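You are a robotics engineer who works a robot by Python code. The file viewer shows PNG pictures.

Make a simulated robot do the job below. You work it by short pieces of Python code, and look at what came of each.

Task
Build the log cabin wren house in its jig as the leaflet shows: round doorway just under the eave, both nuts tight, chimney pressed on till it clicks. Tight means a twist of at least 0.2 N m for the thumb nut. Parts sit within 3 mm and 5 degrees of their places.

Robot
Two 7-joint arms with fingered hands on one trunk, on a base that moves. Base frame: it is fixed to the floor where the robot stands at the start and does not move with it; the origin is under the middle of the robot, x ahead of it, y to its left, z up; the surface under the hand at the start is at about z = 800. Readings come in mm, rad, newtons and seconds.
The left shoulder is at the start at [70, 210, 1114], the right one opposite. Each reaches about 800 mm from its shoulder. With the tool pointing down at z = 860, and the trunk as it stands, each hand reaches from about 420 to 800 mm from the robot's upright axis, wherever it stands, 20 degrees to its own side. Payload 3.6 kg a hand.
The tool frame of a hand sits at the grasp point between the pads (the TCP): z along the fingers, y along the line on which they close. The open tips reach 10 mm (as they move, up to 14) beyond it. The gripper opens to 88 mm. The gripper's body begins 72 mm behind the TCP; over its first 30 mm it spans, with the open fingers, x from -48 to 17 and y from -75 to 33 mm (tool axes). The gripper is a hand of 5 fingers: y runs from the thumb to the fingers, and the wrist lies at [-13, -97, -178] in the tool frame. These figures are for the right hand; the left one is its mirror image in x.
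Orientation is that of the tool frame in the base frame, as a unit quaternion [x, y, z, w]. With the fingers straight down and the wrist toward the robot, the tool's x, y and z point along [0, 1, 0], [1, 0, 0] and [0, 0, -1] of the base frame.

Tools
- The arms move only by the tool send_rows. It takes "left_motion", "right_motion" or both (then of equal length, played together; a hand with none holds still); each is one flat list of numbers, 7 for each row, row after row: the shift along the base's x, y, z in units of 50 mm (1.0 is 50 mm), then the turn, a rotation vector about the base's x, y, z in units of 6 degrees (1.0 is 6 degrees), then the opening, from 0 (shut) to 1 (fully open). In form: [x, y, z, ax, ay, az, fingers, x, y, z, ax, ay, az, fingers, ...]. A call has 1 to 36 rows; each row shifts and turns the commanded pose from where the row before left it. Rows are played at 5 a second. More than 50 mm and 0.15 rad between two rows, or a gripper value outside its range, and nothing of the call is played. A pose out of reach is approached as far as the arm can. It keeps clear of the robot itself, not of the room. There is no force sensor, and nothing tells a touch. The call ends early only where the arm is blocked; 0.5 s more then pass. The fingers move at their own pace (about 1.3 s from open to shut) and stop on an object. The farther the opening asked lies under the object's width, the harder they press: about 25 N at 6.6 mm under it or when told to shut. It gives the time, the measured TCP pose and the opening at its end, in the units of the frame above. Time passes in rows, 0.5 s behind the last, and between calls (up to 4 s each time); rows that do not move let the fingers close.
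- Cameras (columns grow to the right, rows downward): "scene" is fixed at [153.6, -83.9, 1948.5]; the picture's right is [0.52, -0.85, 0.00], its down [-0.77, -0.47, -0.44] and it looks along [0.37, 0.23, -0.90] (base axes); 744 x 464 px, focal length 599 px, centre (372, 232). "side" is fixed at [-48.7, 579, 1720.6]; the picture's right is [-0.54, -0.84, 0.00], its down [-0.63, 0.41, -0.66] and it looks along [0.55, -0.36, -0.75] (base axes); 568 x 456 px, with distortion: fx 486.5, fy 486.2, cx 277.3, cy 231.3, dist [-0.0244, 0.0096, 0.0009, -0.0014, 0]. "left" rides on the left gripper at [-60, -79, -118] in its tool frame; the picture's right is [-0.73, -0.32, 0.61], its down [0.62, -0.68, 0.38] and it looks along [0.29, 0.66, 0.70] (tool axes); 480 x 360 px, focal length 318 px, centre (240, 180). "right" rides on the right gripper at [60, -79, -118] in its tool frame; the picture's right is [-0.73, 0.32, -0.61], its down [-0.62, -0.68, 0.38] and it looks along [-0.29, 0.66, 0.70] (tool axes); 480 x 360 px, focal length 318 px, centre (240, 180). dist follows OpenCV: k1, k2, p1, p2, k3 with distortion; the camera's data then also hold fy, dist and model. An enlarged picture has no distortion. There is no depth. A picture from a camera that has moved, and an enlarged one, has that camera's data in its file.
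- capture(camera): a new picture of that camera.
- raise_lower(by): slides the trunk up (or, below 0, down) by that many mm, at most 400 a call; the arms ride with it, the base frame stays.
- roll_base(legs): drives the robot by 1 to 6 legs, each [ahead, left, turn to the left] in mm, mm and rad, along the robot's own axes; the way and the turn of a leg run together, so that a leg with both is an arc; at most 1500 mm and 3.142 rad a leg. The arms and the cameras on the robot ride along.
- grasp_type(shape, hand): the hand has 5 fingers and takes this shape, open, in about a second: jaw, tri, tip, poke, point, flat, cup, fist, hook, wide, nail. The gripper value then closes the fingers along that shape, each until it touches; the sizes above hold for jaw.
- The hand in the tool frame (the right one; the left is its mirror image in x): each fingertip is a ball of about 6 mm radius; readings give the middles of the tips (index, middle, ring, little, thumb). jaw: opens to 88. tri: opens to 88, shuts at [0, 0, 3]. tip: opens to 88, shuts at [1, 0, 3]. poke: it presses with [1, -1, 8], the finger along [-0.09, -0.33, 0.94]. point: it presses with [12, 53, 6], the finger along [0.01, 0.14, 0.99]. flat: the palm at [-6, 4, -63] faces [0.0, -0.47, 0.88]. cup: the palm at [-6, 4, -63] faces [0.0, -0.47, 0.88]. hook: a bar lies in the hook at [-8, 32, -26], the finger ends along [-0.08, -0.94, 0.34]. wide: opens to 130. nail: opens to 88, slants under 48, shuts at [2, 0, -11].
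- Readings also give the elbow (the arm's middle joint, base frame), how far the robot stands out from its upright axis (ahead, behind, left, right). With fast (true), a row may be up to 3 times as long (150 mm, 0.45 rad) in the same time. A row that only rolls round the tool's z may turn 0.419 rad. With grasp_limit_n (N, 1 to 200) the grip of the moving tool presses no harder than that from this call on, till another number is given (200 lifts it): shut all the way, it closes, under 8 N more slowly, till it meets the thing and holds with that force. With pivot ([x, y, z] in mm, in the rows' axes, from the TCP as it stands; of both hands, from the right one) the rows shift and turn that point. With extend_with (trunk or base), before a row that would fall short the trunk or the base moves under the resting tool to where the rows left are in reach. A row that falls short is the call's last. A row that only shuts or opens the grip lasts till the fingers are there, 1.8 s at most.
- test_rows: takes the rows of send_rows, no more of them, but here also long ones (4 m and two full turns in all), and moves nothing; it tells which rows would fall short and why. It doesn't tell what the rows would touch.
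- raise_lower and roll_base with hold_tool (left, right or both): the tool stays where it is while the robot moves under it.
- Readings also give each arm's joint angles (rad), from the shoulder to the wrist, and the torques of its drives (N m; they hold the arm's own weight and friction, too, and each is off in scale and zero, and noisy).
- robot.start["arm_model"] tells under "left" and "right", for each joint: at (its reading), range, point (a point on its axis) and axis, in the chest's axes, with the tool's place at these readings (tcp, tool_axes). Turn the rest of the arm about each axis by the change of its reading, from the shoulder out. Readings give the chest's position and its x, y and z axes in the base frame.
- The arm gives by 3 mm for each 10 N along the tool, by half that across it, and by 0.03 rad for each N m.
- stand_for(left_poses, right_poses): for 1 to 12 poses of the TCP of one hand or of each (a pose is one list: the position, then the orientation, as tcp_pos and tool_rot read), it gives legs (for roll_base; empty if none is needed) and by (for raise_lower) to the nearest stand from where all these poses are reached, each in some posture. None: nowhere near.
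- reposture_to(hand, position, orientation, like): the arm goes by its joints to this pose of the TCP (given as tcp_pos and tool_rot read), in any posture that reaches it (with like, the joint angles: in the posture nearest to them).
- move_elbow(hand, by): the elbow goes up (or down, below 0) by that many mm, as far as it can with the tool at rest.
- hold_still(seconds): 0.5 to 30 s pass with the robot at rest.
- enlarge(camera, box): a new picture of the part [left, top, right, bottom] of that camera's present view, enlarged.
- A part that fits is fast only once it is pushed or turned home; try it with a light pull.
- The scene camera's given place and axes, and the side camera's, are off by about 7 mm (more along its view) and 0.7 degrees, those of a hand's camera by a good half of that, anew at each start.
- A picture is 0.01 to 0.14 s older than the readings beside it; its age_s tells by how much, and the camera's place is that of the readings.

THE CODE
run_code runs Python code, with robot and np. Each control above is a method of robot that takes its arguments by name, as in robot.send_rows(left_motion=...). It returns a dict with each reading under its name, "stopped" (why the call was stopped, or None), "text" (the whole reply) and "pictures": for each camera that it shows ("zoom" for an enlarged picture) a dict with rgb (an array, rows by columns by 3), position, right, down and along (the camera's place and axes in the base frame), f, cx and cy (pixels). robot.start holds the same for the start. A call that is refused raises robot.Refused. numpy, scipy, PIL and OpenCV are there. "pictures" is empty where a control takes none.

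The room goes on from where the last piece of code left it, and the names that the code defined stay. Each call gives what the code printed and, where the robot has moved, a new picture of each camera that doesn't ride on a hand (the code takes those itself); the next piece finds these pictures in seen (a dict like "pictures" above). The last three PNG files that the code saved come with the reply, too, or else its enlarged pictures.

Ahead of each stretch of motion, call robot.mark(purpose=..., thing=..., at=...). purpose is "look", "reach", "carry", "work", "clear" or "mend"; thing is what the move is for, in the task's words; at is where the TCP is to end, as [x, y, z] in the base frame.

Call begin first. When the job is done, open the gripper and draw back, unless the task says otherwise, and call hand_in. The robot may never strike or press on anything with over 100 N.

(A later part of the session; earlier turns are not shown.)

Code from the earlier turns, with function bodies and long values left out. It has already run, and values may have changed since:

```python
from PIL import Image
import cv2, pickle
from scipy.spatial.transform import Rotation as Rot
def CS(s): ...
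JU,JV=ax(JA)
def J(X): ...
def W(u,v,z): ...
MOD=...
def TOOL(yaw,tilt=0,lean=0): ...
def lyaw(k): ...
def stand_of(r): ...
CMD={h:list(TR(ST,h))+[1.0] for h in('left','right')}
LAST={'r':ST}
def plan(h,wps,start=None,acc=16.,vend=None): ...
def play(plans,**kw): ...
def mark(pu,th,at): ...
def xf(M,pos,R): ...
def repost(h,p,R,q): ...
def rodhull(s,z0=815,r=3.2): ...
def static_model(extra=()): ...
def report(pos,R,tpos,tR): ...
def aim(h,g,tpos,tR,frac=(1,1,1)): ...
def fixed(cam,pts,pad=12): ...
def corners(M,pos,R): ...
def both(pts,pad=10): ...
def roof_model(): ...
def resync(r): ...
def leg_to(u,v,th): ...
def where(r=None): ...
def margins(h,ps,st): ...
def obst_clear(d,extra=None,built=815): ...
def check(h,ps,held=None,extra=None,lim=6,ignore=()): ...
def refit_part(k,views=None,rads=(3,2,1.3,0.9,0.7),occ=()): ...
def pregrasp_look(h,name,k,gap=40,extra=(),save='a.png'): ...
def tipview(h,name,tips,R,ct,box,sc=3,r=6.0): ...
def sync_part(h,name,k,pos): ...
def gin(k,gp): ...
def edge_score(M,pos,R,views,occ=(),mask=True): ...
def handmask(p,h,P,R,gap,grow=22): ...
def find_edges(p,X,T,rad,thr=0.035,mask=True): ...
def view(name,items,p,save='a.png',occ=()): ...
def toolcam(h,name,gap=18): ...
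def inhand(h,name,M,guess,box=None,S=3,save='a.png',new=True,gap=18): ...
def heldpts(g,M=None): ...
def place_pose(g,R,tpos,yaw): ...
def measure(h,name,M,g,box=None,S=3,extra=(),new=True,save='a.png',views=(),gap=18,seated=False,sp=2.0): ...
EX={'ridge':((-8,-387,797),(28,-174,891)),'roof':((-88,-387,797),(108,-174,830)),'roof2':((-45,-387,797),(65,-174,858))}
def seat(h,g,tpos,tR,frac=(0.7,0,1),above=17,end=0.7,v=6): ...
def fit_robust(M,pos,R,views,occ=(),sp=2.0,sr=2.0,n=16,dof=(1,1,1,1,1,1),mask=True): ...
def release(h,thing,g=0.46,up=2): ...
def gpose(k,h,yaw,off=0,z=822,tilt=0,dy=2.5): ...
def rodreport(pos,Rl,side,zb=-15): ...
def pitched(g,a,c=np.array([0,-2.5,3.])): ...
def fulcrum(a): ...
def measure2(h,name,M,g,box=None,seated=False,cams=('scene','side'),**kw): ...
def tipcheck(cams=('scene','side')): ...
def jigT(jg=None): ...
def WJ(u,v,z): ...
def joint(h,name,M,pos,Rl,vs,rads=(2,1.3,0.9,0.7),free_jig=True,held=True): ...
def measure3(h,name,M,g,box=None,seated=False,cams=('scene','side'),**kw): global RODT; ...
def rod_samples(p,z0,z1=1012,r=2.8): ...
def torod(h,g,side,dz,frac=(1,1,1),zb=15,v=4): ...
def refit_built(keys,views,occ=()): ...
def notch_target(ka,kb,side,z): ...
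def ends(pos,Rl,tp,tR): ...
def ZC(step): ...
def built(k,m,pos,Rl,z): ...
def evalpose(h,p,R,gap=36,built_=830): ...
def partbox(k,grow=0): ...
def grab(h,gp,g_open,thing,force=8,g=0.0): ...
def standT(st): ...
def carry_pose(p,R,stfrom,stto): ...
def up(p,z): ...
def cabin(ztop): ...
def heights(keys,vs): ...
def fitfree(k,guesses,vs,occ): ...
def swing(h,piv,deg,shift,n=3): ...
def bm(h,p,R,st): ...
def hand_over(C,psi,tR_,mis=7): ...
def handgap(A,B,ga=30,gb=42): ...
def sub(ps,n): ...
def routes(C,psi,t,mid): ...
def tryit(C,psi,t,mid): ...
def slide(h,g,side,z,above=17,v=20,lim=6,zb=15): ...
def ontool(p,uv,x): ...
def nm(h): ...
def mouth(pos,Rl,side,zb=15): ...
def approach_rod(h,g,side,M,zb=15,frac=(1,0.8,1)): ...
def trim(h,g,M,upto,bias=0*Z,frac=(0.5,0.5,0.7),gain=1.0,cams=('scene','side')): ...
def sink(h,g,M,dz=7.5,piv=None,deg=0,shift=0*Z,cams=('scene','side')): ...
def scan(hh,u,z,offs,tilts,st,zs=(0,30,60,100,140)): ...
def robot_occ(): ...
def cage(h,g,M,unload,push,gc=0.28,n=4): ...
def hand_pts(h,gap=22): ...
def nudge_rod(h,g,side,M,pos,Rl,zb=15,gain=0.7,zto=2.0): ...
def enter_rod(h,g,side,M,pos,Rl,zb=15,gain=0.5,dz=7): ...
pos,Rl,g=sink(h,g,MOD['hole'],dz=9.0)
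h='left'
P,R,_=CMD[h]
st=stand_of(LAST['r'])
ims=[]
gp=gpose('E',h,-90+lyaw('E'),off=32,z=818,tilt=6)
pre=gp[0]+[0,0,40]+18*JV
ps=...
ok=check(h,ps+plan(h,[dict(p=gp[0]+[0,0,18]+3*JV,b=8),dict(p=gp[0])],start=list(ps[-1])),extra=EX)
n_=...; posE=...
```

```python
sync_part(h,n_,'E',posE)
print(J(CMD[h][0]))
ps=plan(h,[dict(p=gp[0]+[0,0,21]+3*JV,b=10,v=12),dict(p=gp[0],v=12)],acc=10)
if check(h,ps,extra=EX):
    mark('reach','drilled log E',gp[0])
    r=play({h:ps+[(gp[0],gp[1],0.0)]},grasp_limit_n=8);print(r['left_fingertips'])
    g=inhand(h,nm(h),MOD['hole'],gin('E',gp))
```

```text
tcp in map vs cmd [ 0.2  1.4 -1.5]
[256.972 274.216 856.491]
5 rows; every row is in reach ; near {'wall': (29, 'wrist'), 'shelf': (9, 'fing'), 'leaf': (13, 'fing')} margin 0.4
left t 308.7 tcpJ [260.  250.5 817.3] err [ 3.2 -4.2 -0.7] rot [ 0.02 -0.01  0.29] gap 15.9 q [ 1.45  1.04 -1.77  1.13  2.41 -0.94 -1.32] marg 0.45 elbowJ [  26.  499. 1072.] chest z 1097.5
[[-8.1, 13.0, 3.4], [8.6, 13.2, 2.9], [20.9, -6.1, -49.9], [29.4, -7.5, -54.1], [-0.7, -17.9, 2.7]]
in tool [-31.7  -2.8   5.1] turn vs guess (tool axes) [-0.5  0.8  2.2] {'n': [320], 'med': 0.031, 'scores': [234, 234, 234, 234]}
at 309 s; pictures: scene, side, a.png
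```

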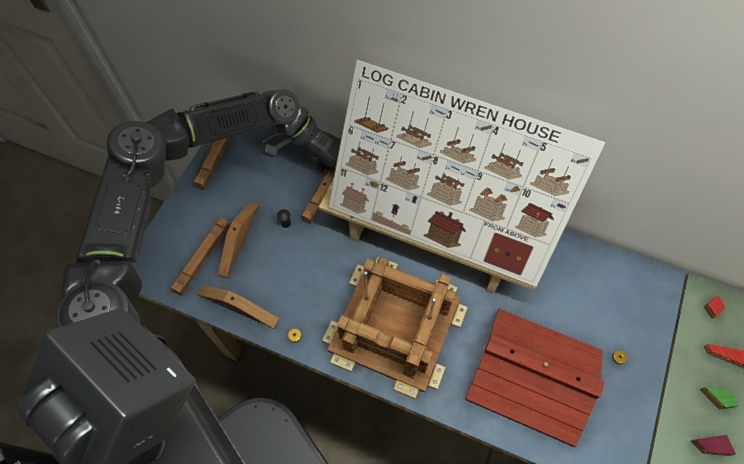

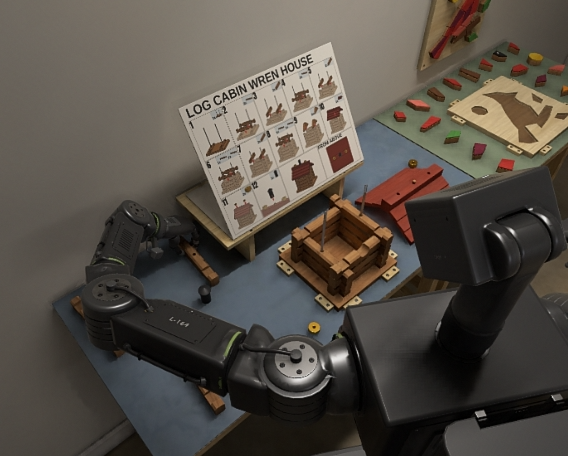

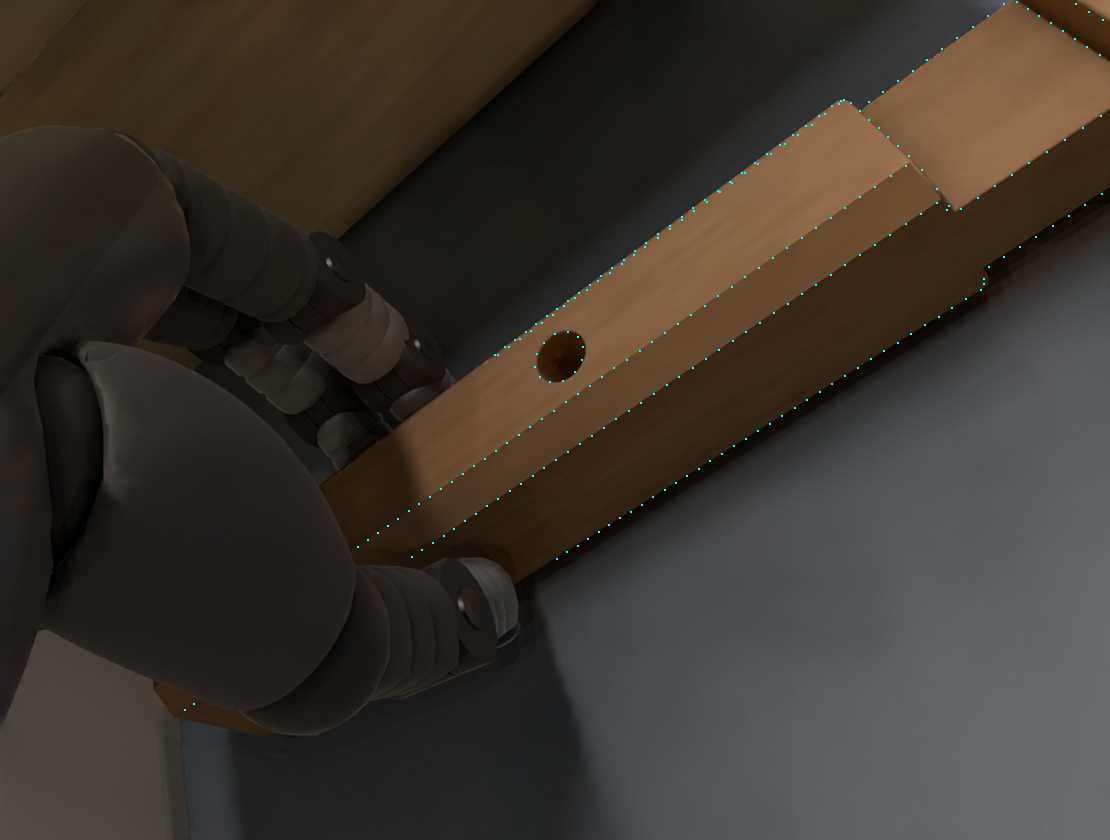

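```python
P,R,_=CMD[h];g1=pitched(g,4.0)
p,R2=torod(h,g1,'L',21)
EX2=dict(EX);EX2['chim']=((104,285,797),(136,317,843))
ps=plan(h,[dict(p=P+[0,0,22]+10*JV,b=10,v=12),dict(p=P+[0,0,75]+17*JV,b=30,v=25),dict(p=W(215,305,1000),b=60),dict(p=W(95,170,1085),R=R2,b=70),dict(p=p+[0,0,25],b=18),dict(p=p,v=14)])
print(J(p),np.degrees(Rot.from_matrix(R2@TOOL(-90).T).as_rotvec()).round(1))
ok=check(h,ps,held=heldpts(g1),extra=EX2)
if ok:
    mark('carry','drilled log E',p);play({h:ps})
    pos,Rl,g=measure3(h,nm(h),MOD['hole'],g1);rodreport(pos,Rl,'L',-15)
```

```text
[  31.531   60.624 1054.492] [-6.2  4.   1.9]
18 rows; every row is in reach ; near {'wall': (27, 'log'), 'shelf': (15, 'fing'), 'leaf': (22, 'fing'), 'chim': (3, 'log'), 'rodL_log': (21, 'log')} margin 0.18
at 309 s; pictures: scene, side
```

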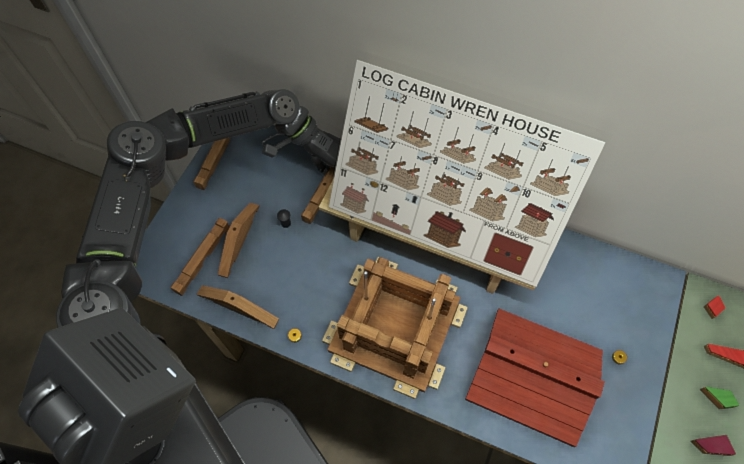

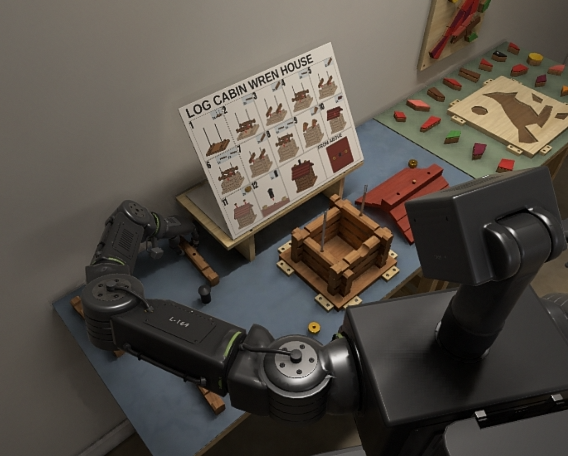

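```python
ps=plan(h,[dict(p=P+[0,0,24]+10*JV+4*JU,b=10,v=12),dict(p=P+[0,0,95]+13*JV+7*JU,b=25,v=25),dict(p=W(215,305,1010),b=60),dict(p=W(95,170,1085),R=R2,b=70),dict(p=p+[0,0,25],b=18),dict(p=p,v=14)])
ok=check(h,ps,held=heldpts(g1),extra=EX2,lim=9)
if ok:
    mark('carry','drilled log E',p);play({h:ps})
    pos,Rl,g=measure3(h,nm(h),MOD['hole'],g1);rodreport(pos,Rl,'L',-15)
```

```text
18 rows; every row is in reach ; near {'wall': (21, 'wrist'), 'shelf': (12, 'fing'), 'leaf': (16, 'log'), 'chim': (7, 'log'), 'rodL_log': (21, 'log')} margin 0.16
at 309 s; pictures: scene, side
```

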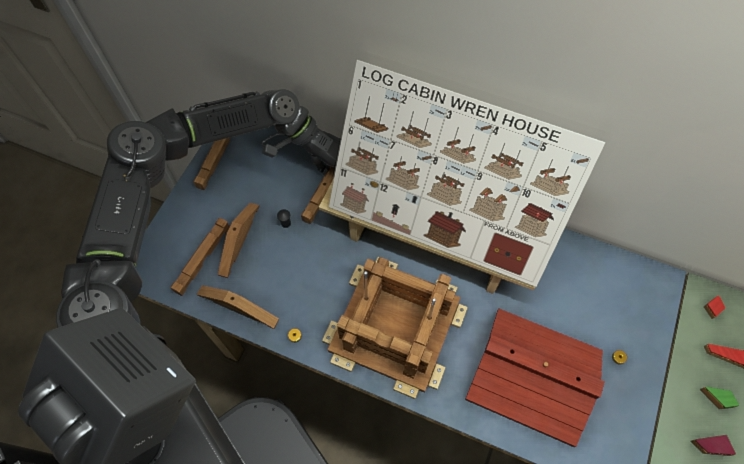

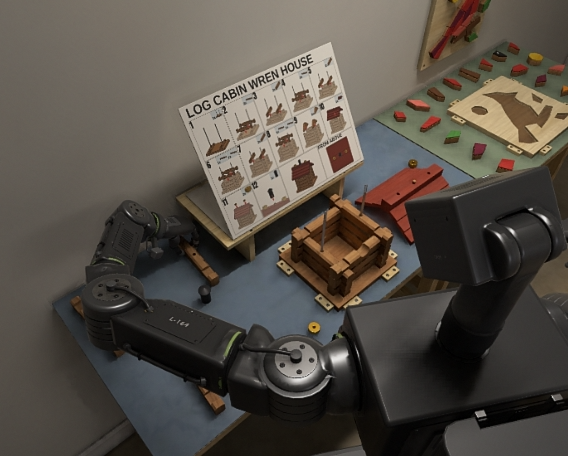

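```python
print(min(np.linalg.norm(J(p_+heldpts(g1)@R_.T)[:,:2]-[120,301],axis=1).min()-14 for p_,R_,_ in ps if p_[2]<885))
mark('carry','drilled log E',p);play({h:ps})
pos,Rl,g=measure3(h,nm(h),MOD['hole'],g1);rodreport(pos,Rl,'L',-15)
```

```text
15.126967398446716
left t 313.5 tcpJ [  34.    56.5 1054. ] err [ 2.5 -4.2 -0.5] rot [-0.01  0.14  0.11] gap 16.5 q [ 2.03  0.87 -1.75  1.92  1.97 -0.89  0.04] marg 0.53 elbowJ [  32.  462. 1194.] chest z 1099.9
locate L72 shiftJ [-2.8  1.2  2.3] rot cam [-0.14  0.05  0.03] n [1259, 109] screws 0 med 0.11
in tool [-31.7  -2.5   7.6] turn [-1.7 -0.2 -0.4] {'n': [362], 'med': 0.039, 'scores': [252, 251, 251, 251]} | tcp in map vs cmd [-0.  -1.8  1. ]
  joint: plate [-0.66  0.71 -0.07] cam rot [-0.09  0.02  0.07] 0log:273/0.05 0jig:621/0.07 0rod:110/0.15 1log:361/0.11 1jig:747/0.10 1rod:84/0.20 2log:372/0.07 2jig:263/0.08 2rod:99/0.10
  joint moves log by [-0.9  0.5 -0.6]
hole mouth off rod tip [-1.2 -1.7 21. ] hole axis lean u,v (deg) [0.8 1.4] yaw -0.0
at 313 s; pictures: scene, side, a.png, b.png
```

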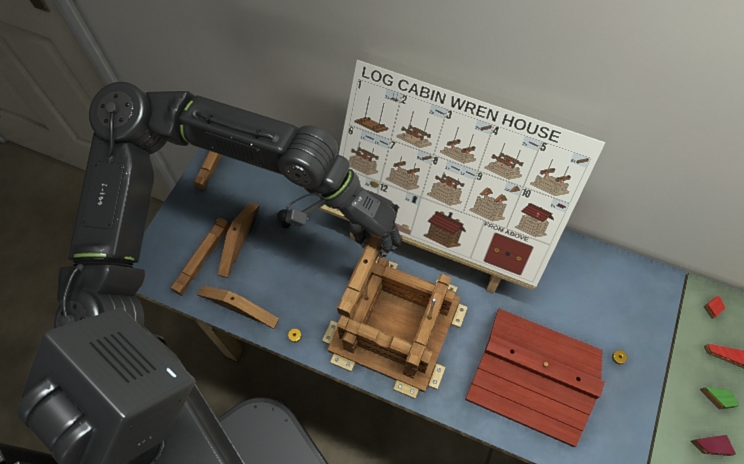

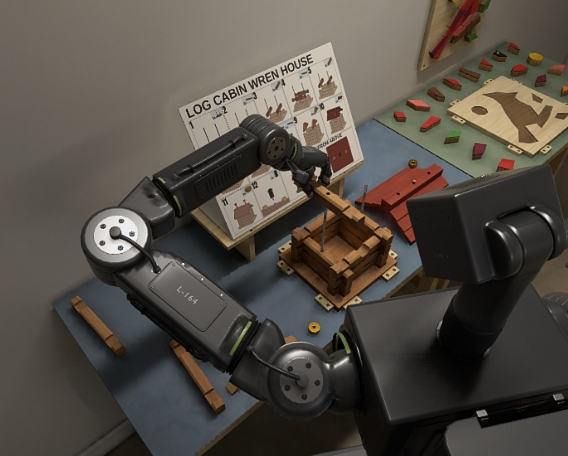

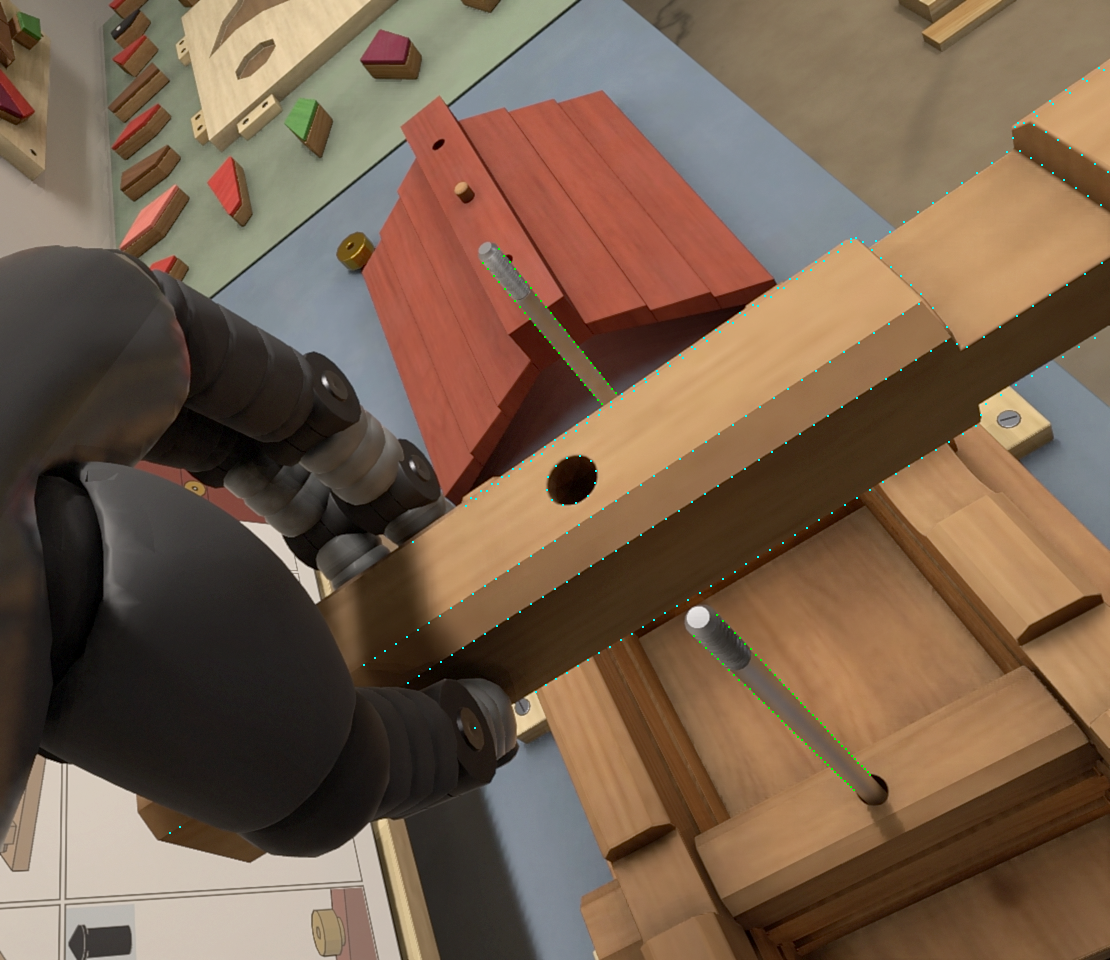

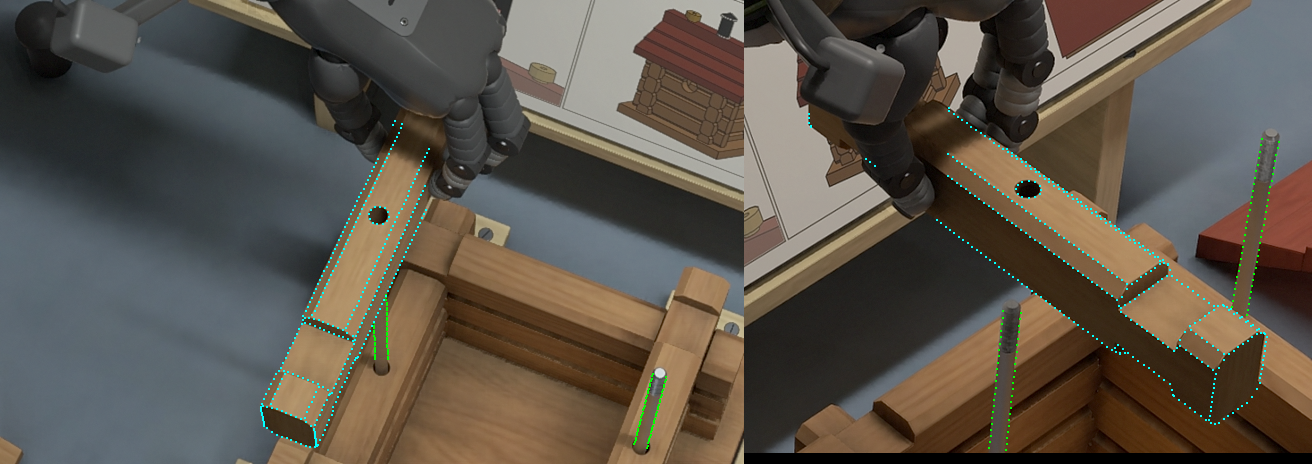

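```python
pos,Rl,g=approach_rod(h,g,'L',MOD['hole'])
```

```text
left t 314.8 tcpJ [  35.    58.3 1036.3] err [ 3.3 -2.7 -1.9] rot [-0.   -0.01  0.12] gap 16.5 q [ 2.04  0.86 -1.8   1.93  1.95 -0.86  0.04] marg 0.55 elbowJ [  24.  459. 1195.] chest z 1100.1
locate L73 shiftJ [-1.6  2.4  2.2] rot cam [-0.1   0.02 -0.01] n [1407, 114] screws 0 med 0.11
in tool [-31.7  -2.5   8.1] turn [-0.2  0.6 -0.3] {'n': [368], 'med': 0.033, 'scores': [271, 271, 271, 271]} | tcp in map vs cmd [ 1.6 -1.1  0.5]
  joint: plate [-0.7   0.72 -0.07] cam rot [-0.08 -0.01  0.03] 0log:279/0.03 0jig:728/0.08 0rod:113/0.15 1log:357/0.10 1jig:726/0.10 1rod:77/0.17 2log:376/0.07 2jig:365/0.09 2rod:112/0.13
  joint moves log by [-0.9  0.7 -0.1]
hole mouth off rod tip [ 0.9 -0.1  3.9] hole axis lean u,v (deg) [ 0.1 -0. ] yaw -0.0
at 315 s; pictures: scene, side, a.png, b.png
```

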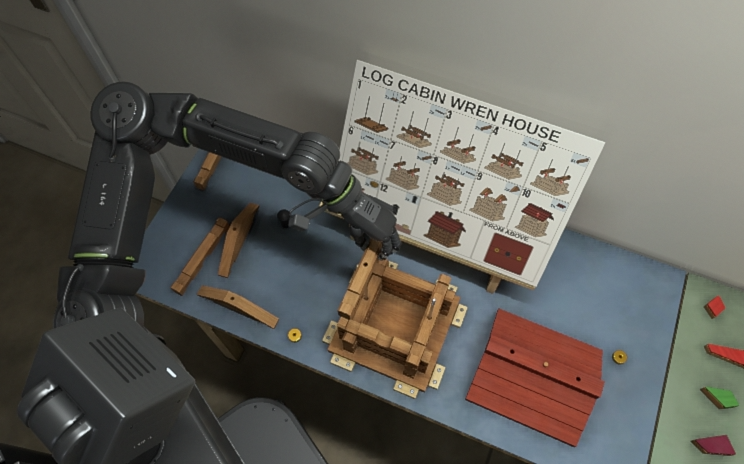

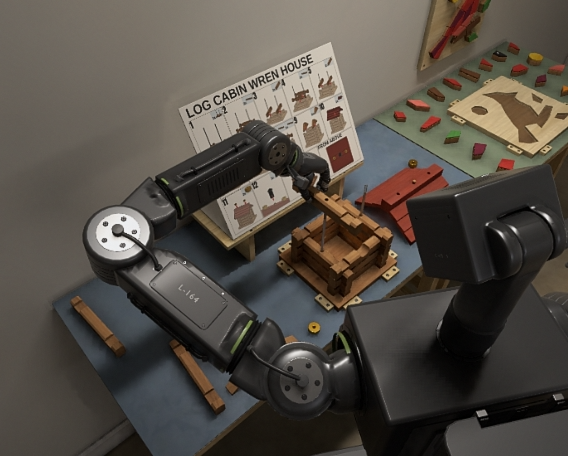

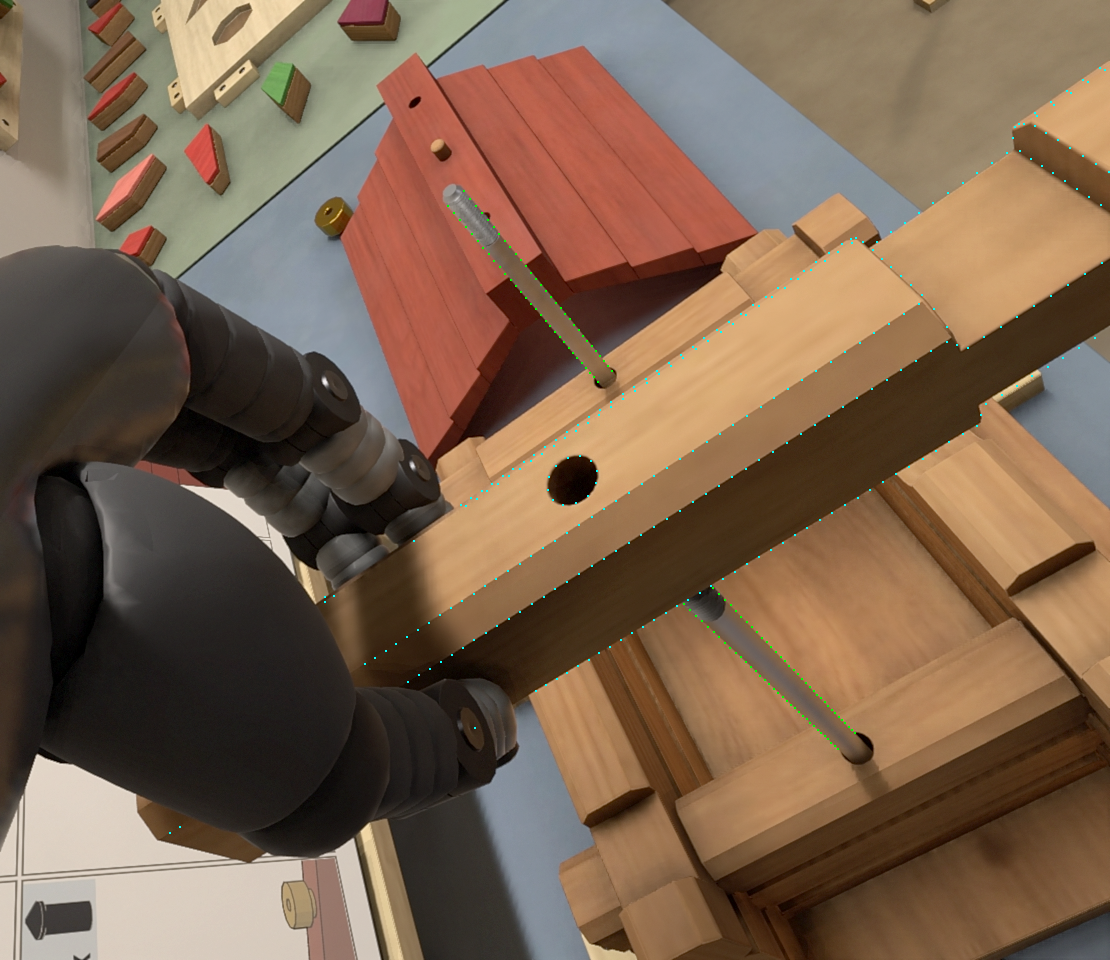

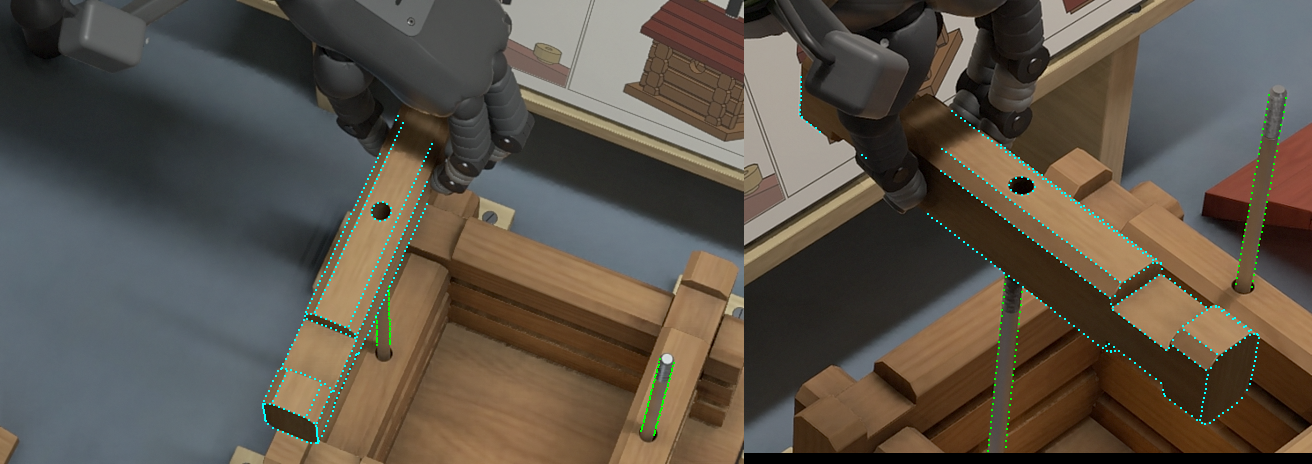

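```python
pos,Rl,g=enter_rod(h,g,'L',MOD['hole'],pos,Rl,gain=0.6,dz=8)
```

```text
left t 316.1 tcpJ [  34.2   57.9 1028.8] err [ 2.3 -2.9 -1.2] rot [-0.   -0.01  0.12] gap 16.5 q [ 2.02  0.86 -1.81  1.95  1.92 -0.85  0.04] marg 0.57 elbowJ [  26.  461. 1191.] chest z 1100.1
locate L74 shiftJ [-1.2  1.8  2. ] rot cam [-0.12  0.03  0.09] n [1450, 108] screws 0 med 0.11
in tool [-31.6  -2.5   7.9] turn [-0.4  0.6 -0.4] {'n': [367], 'med': 0.032, 'scores': [262, 262, 262, 261]} | tcp in map vs cmd [ 0.4 -0.7  0.3]
  joint: plate [-0.69  0.71 -0.07] cam rot [-0.12 -0.    0.14] 0log:278/0.04 0jig:751/0.07 0rod:107/0.15 1log:361/0.10 1jig:717/0.10 1rod:73/0.15 2log:375/0.08 2jig:412/0.09 2rod:111/0.13
  joint moves log by [-0.9  0.5 -0.3]
hole mouth off rod tip [ 0.  -0.  -4.4] hole axis lean u,v (deg) [-0.  0.] yaw -0.0
at 316 s; pictures: scene, side, a.png, b.png
```

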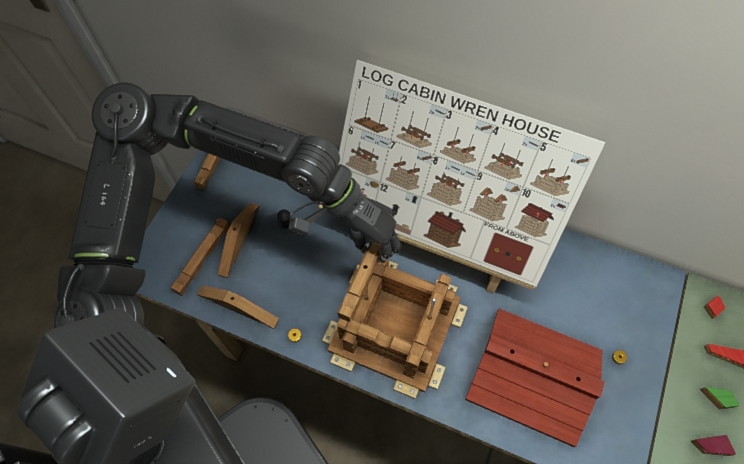

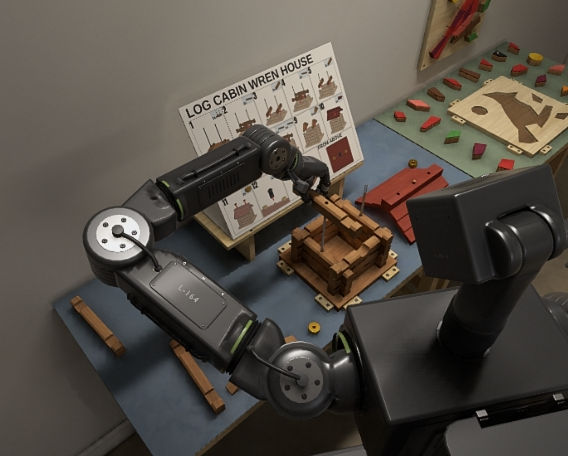

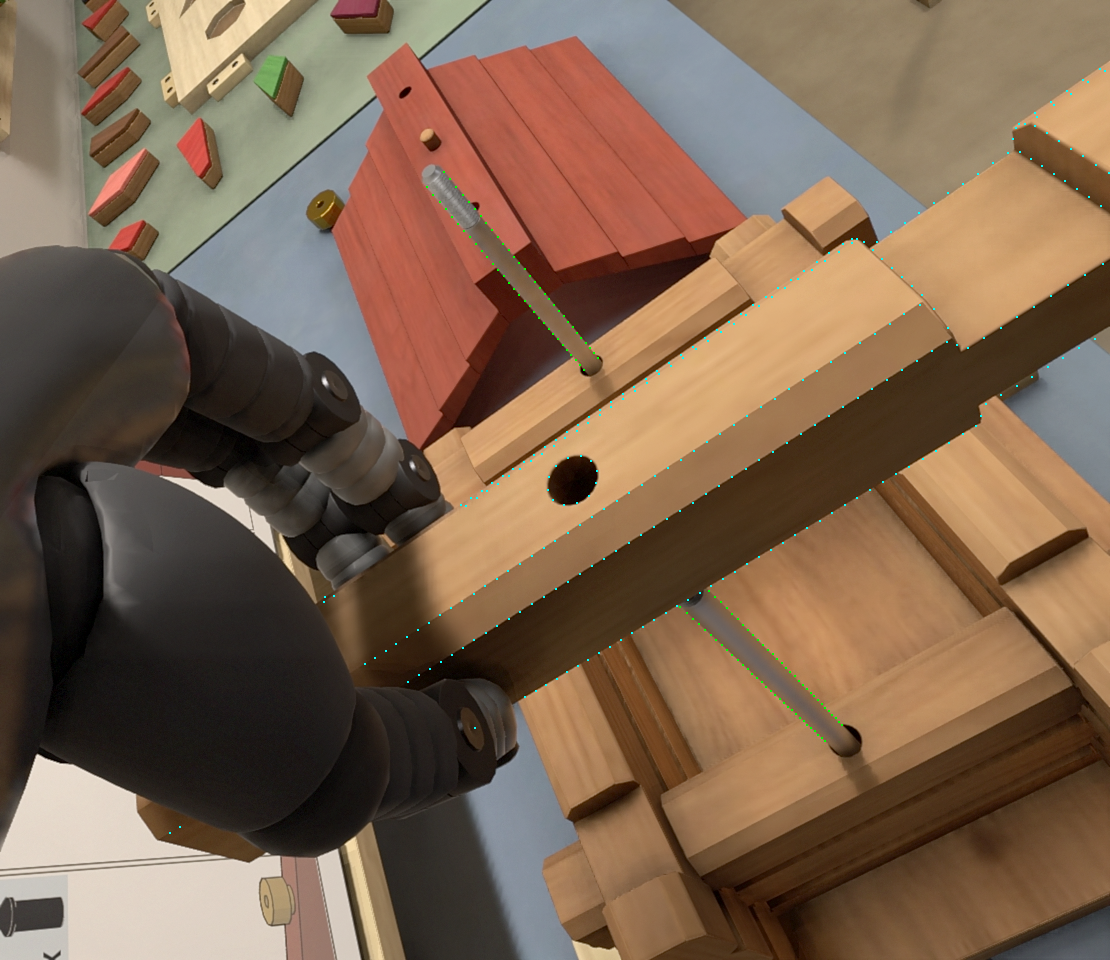

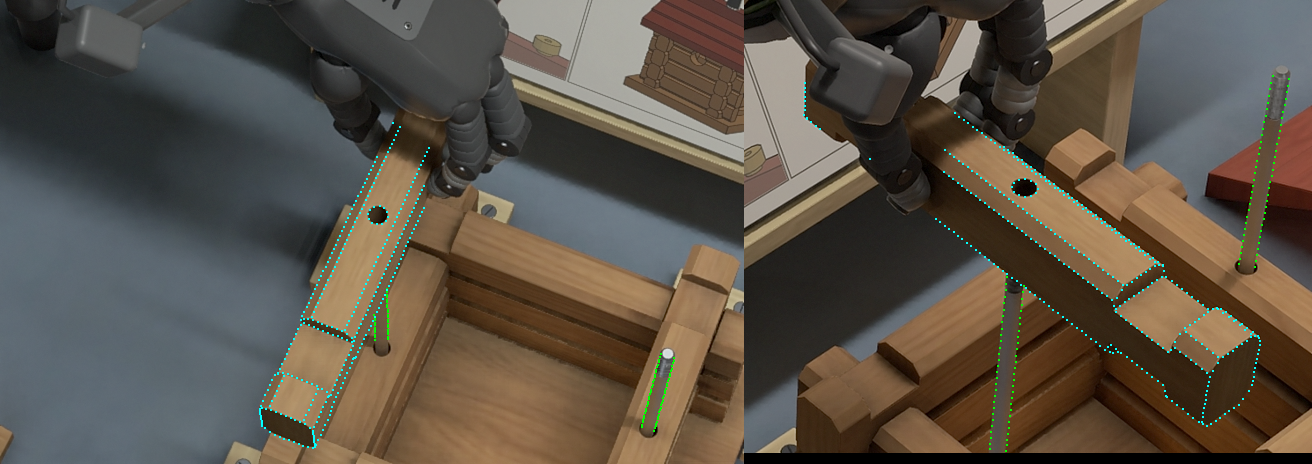

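```python
mark('carry','drilled log E',W(32,61,ZC(7)+6))
r=slide(h,g,'L',ZC(7))
if r is not None:
    n_=nm(h);pos,Rl,g=measure3(h,n_,MOD['hole'],g,seated=True)
    refit_built(['D','B'],[CS(n_)]+cabin(910),occ=xf(MOD['hole'],pos,Rl)['H'])
    tp,tR=notch_target('D','B',JV,ZC(7));ends(pos,Rl,tp,tR)
```

```text
{'rodL': (15, 'palm')} 0.5
left t 318.4 tcpJ [ 32.9  58.3 925.7] err [ 1.4 -2.6 -1.8] rot [-0.03 -0.02  0.18] gap 16.2 q [ 1.86  0.87 -1.93  2.    1.7  -0.65  0.1 ] marg 0.51 elbowJ [  38.  458. 1150.] chest z 1097.5
locate L75 shiftJ [-1.8  2.7  1.9] rot cam [-0.06  0.05  0.07] n [1661, 79] screws 2 med 0.11
in tool [-31.6  -3.1   8. ] turn [-0.3  1.   0.6] {'n': [351], 'med': 0.028, 'scores': [235, 235, 235, 235]} | tcp in map vs cmd [ 0.8 -0.5 -0.5]
  joint: plate [-0.64  0.66 -0.07] cam rot [-0.1   0.12  0.11] 0log:267/0.06 0jig:846/0.08 0rod:78/0.04 1log:343/0.11 1jig:771/0.11 1rod:108/0.15 2log:349/0.08 2jig:659/0.08 2rod:63/0.16
  joint moves log by [-0.8  0.3 -0.3]
   D lies at [ 60.7  -0.5 889.4] yaw 0.3 {'n': [111, 461, 379], 'med': 0.149}
   B lies at [-61.3  -0.7 889.4] yaw 0.19 {'n': [262, 504, 380], 'med': 0.156}
   notch ends | J[60. 61.]: along 0.4 across 0.1 up 17.0 | J[-62.  61.]: along 0.5 across 2.4 up 15.8 | roll -0.1
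at 318 s; pictures: scene, side, a.png, b.png
```

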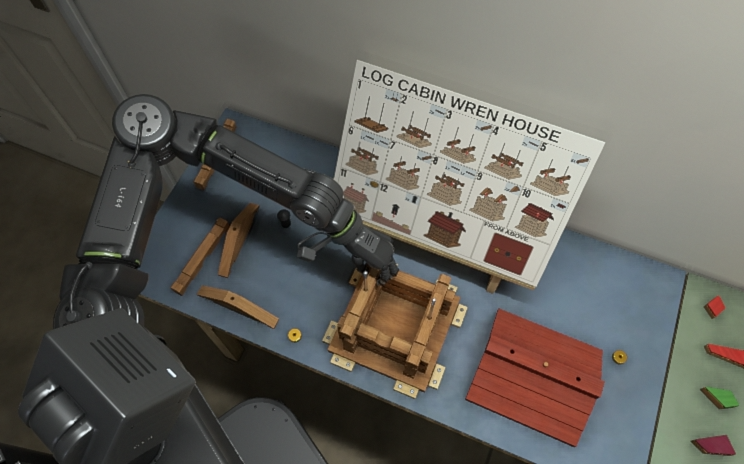

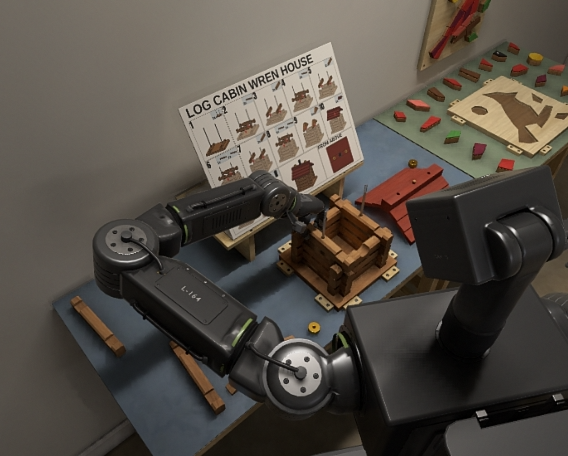

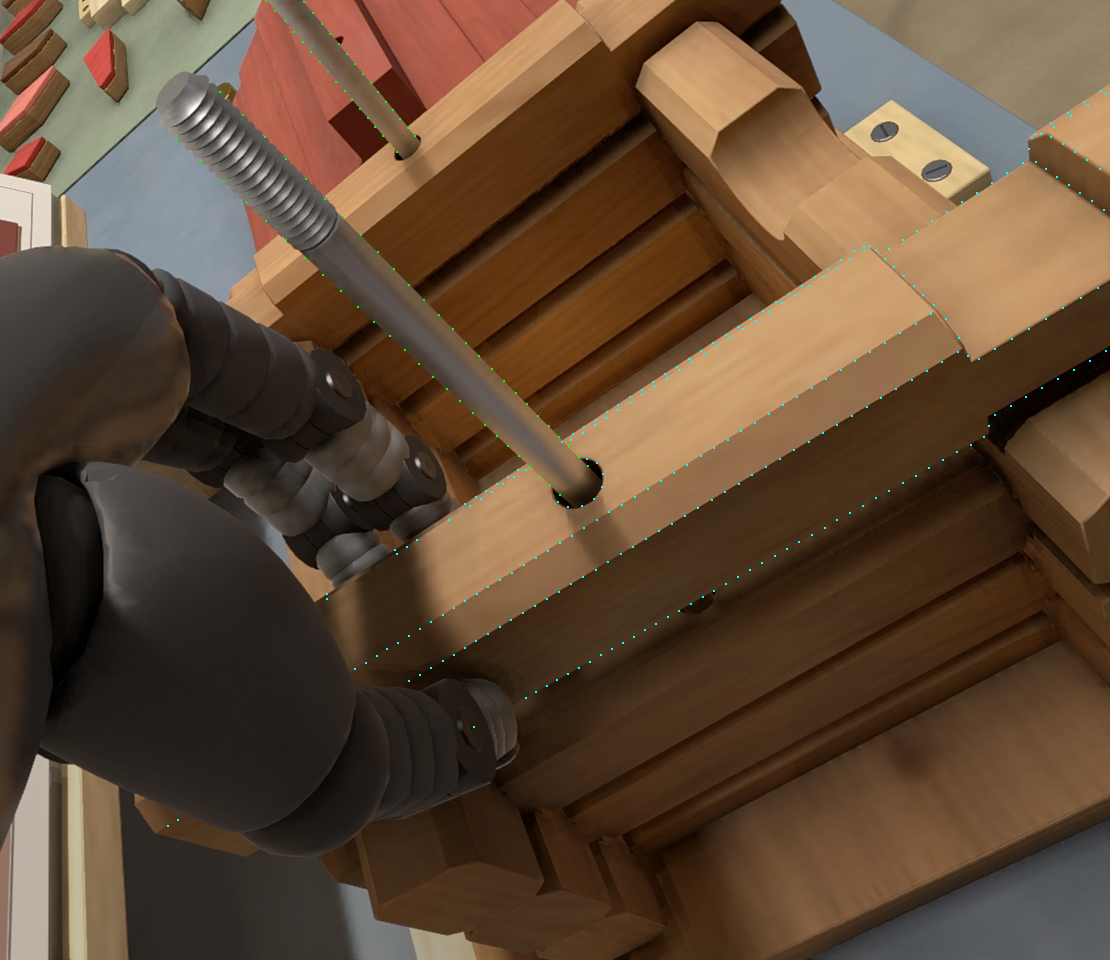

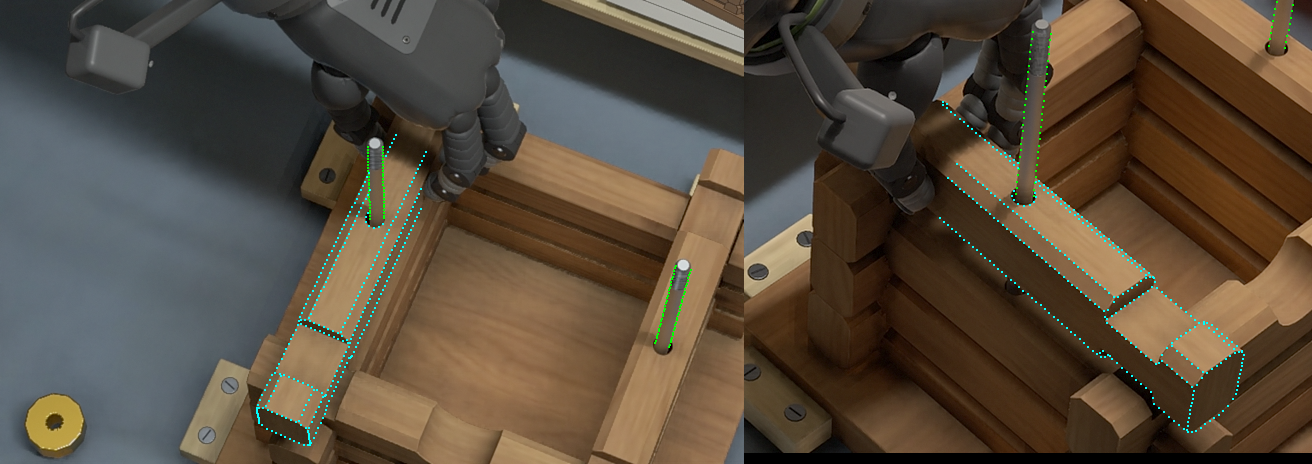

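```python
pos,Rl,g=trim(h,g,MOD['hole'],10.8,bias=+0.2*JV,frac=(0.5,0.5,0.7),gain=0.75)
```

```text
[-0.2 -0.4 -5.8]
left t 319.3 tcpJ [ 34.   59.2 920.4] err [ 2.5 -1.3 -1.2] rot [ 0.07 -0.18 -0.13] gap 16.2 q [ 1.85  0.87 -1.94  2.01  1.67 -0.64  0.12] marg 0.51 elbowJ [  41.  457. 1150.] chest z 1097.5
locate L76 shiftJ [-2.3  0.8  1.1] rot cam [-0.06 -0.02  0.01] n [1682, 78] screws 0 med 0.10
in tool [-31.4  -3.3   8.1] turn [-0.1  0.8 -0. ] {'n': [353], 'med': 0.025, 'scores': [250, 247, 247, 247]} | tcp in map vs cmd [ 0.3  0.2 -0.2]
  joint: plate [-0.6   0.66 -0.06] cam rot [-0.09  0.06  0.03] 0log:266/0.05 0jig:852/0.07 0rod:78/0.04 1log:342/0.12 1jig:795/0.11 1rod:114/0.13 2log:340/0.07 2jig:680/0.08 2rod:63/0.13
  joint moves log by [-0.8  0.3 -0.3]
   notch ends | J[60. 61.]: along 0.2 across 0.6 up 11.6 | J[-62.  61.]: along 0.2 across 1.9 up 10.3 | roll 0.1
at 319 s; pictures: scene, side, a.png, b.png
```

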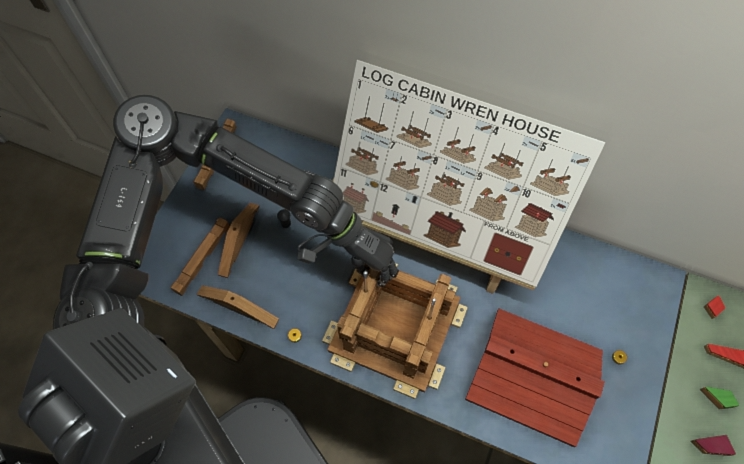

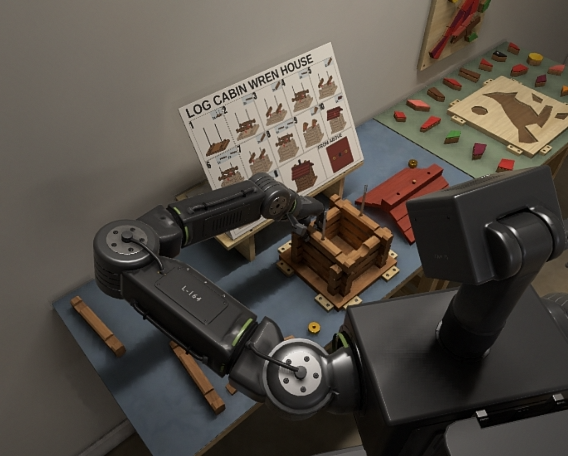

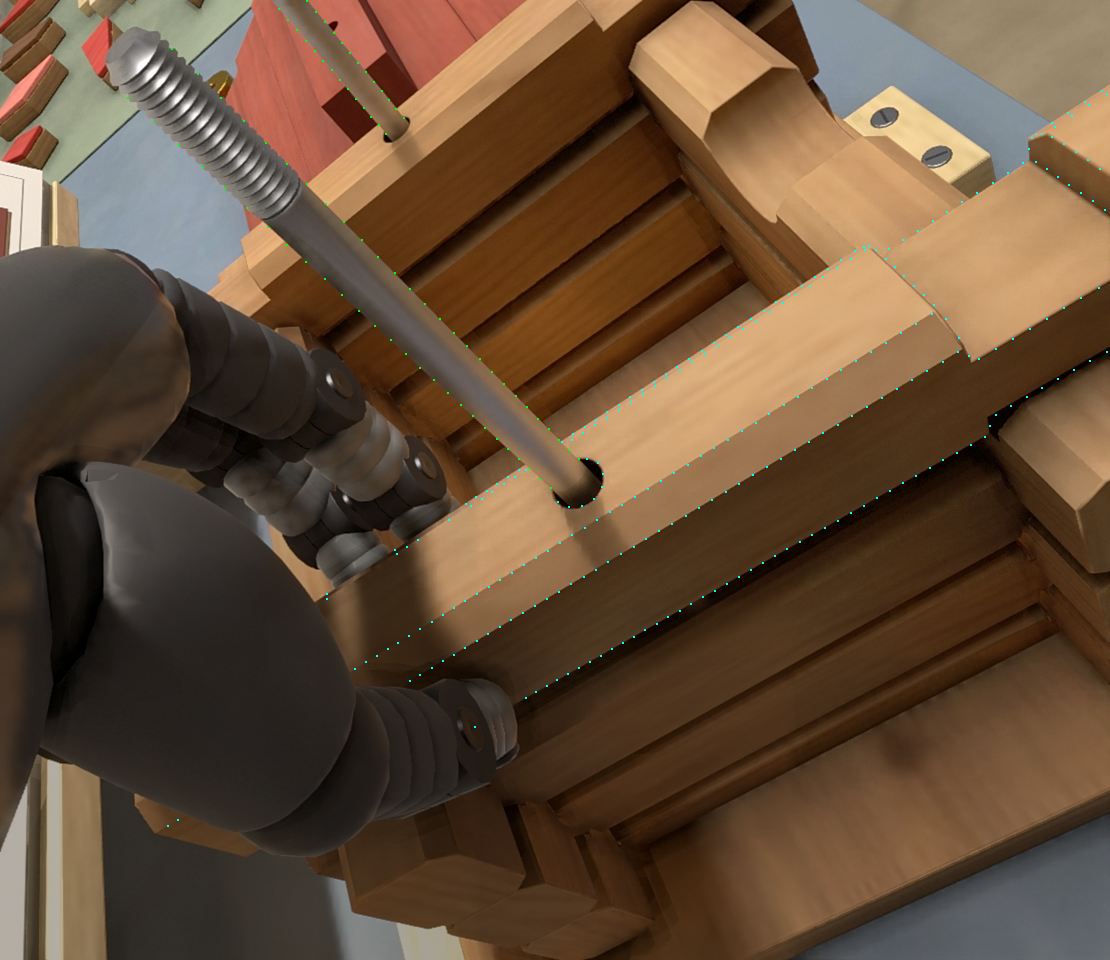

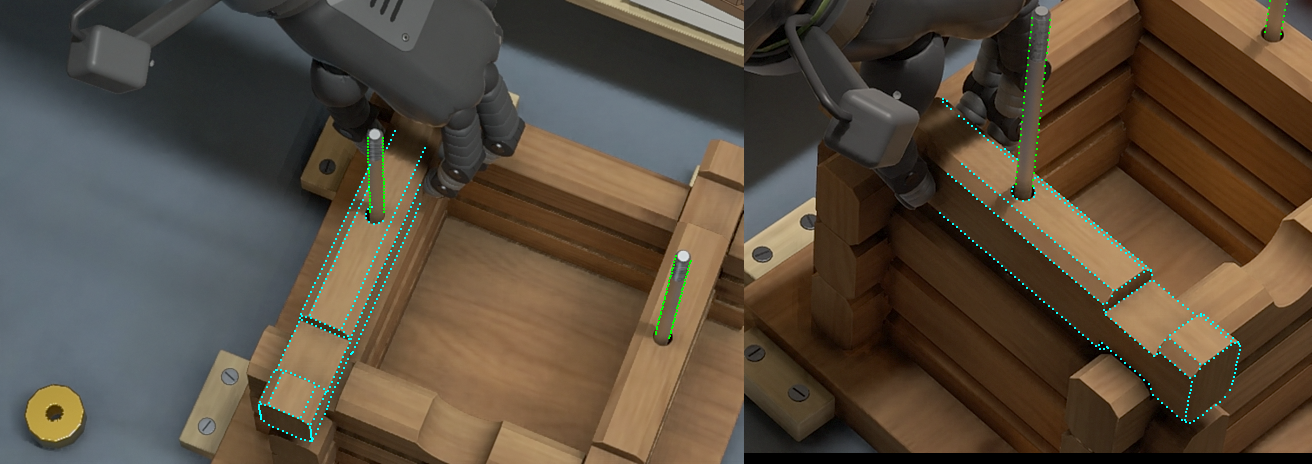

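```python
pos,Rl,g=trim(h,g,MOD['hole'],9.8,bias=+0.25*JV,frac=(0.5,0.5,0.9),gain=1.0)
```

```text
[-0.1 -0.7 -1.3]
left t 320.1 tcpJ [ 33.9  56.9 919.3] err [ 2.7 -3.6 -1.1] rot [ 0.04 -0.   -0.13] gap 17.3 q [ 1.87  0.86 -1.97  2.    1.68 -0.62  0.13] marg 0.51 elbowJ [  42.  455. 1151.] chest z 1097.0
locate L77 shiftJ [-2.9  1.1  1.4] rot cam [-0.07 -0.06 -0.02] n [1657, 78] screws 1 med 0.10
in tool [-31.9  -3.1   7.3] turn [ 0.1 -0.1 -0.9] {'n': [354], 'med': 0.026, 'scores': [246, 245, 244, 244]} | tcp in map vs cmd [ 0.6 -0.7 -0.6]
  joint: plate [-0.61  0.67 -0.05] cam rot [-0.08 -0.02  0.02] 0log:266/0.05 0jig:841/0.06 0rod:78/0.05 1log:343/0.10 1jig:792/0.10 1rod:114/0.14 2log:332/0.08 2jig:681/0.08 2rod:63/0.15
  joint moves log by [-0.8  0.2 -0.6]
   notch ends | J[60. 61.]: along -0.3 across 0.3 up 9.5 | J[-62.  61.]: along -0.3 across -0.6 up 10.5 | roll 0.3
at 320 s; pictures: scene, side, a.png, b.png
```

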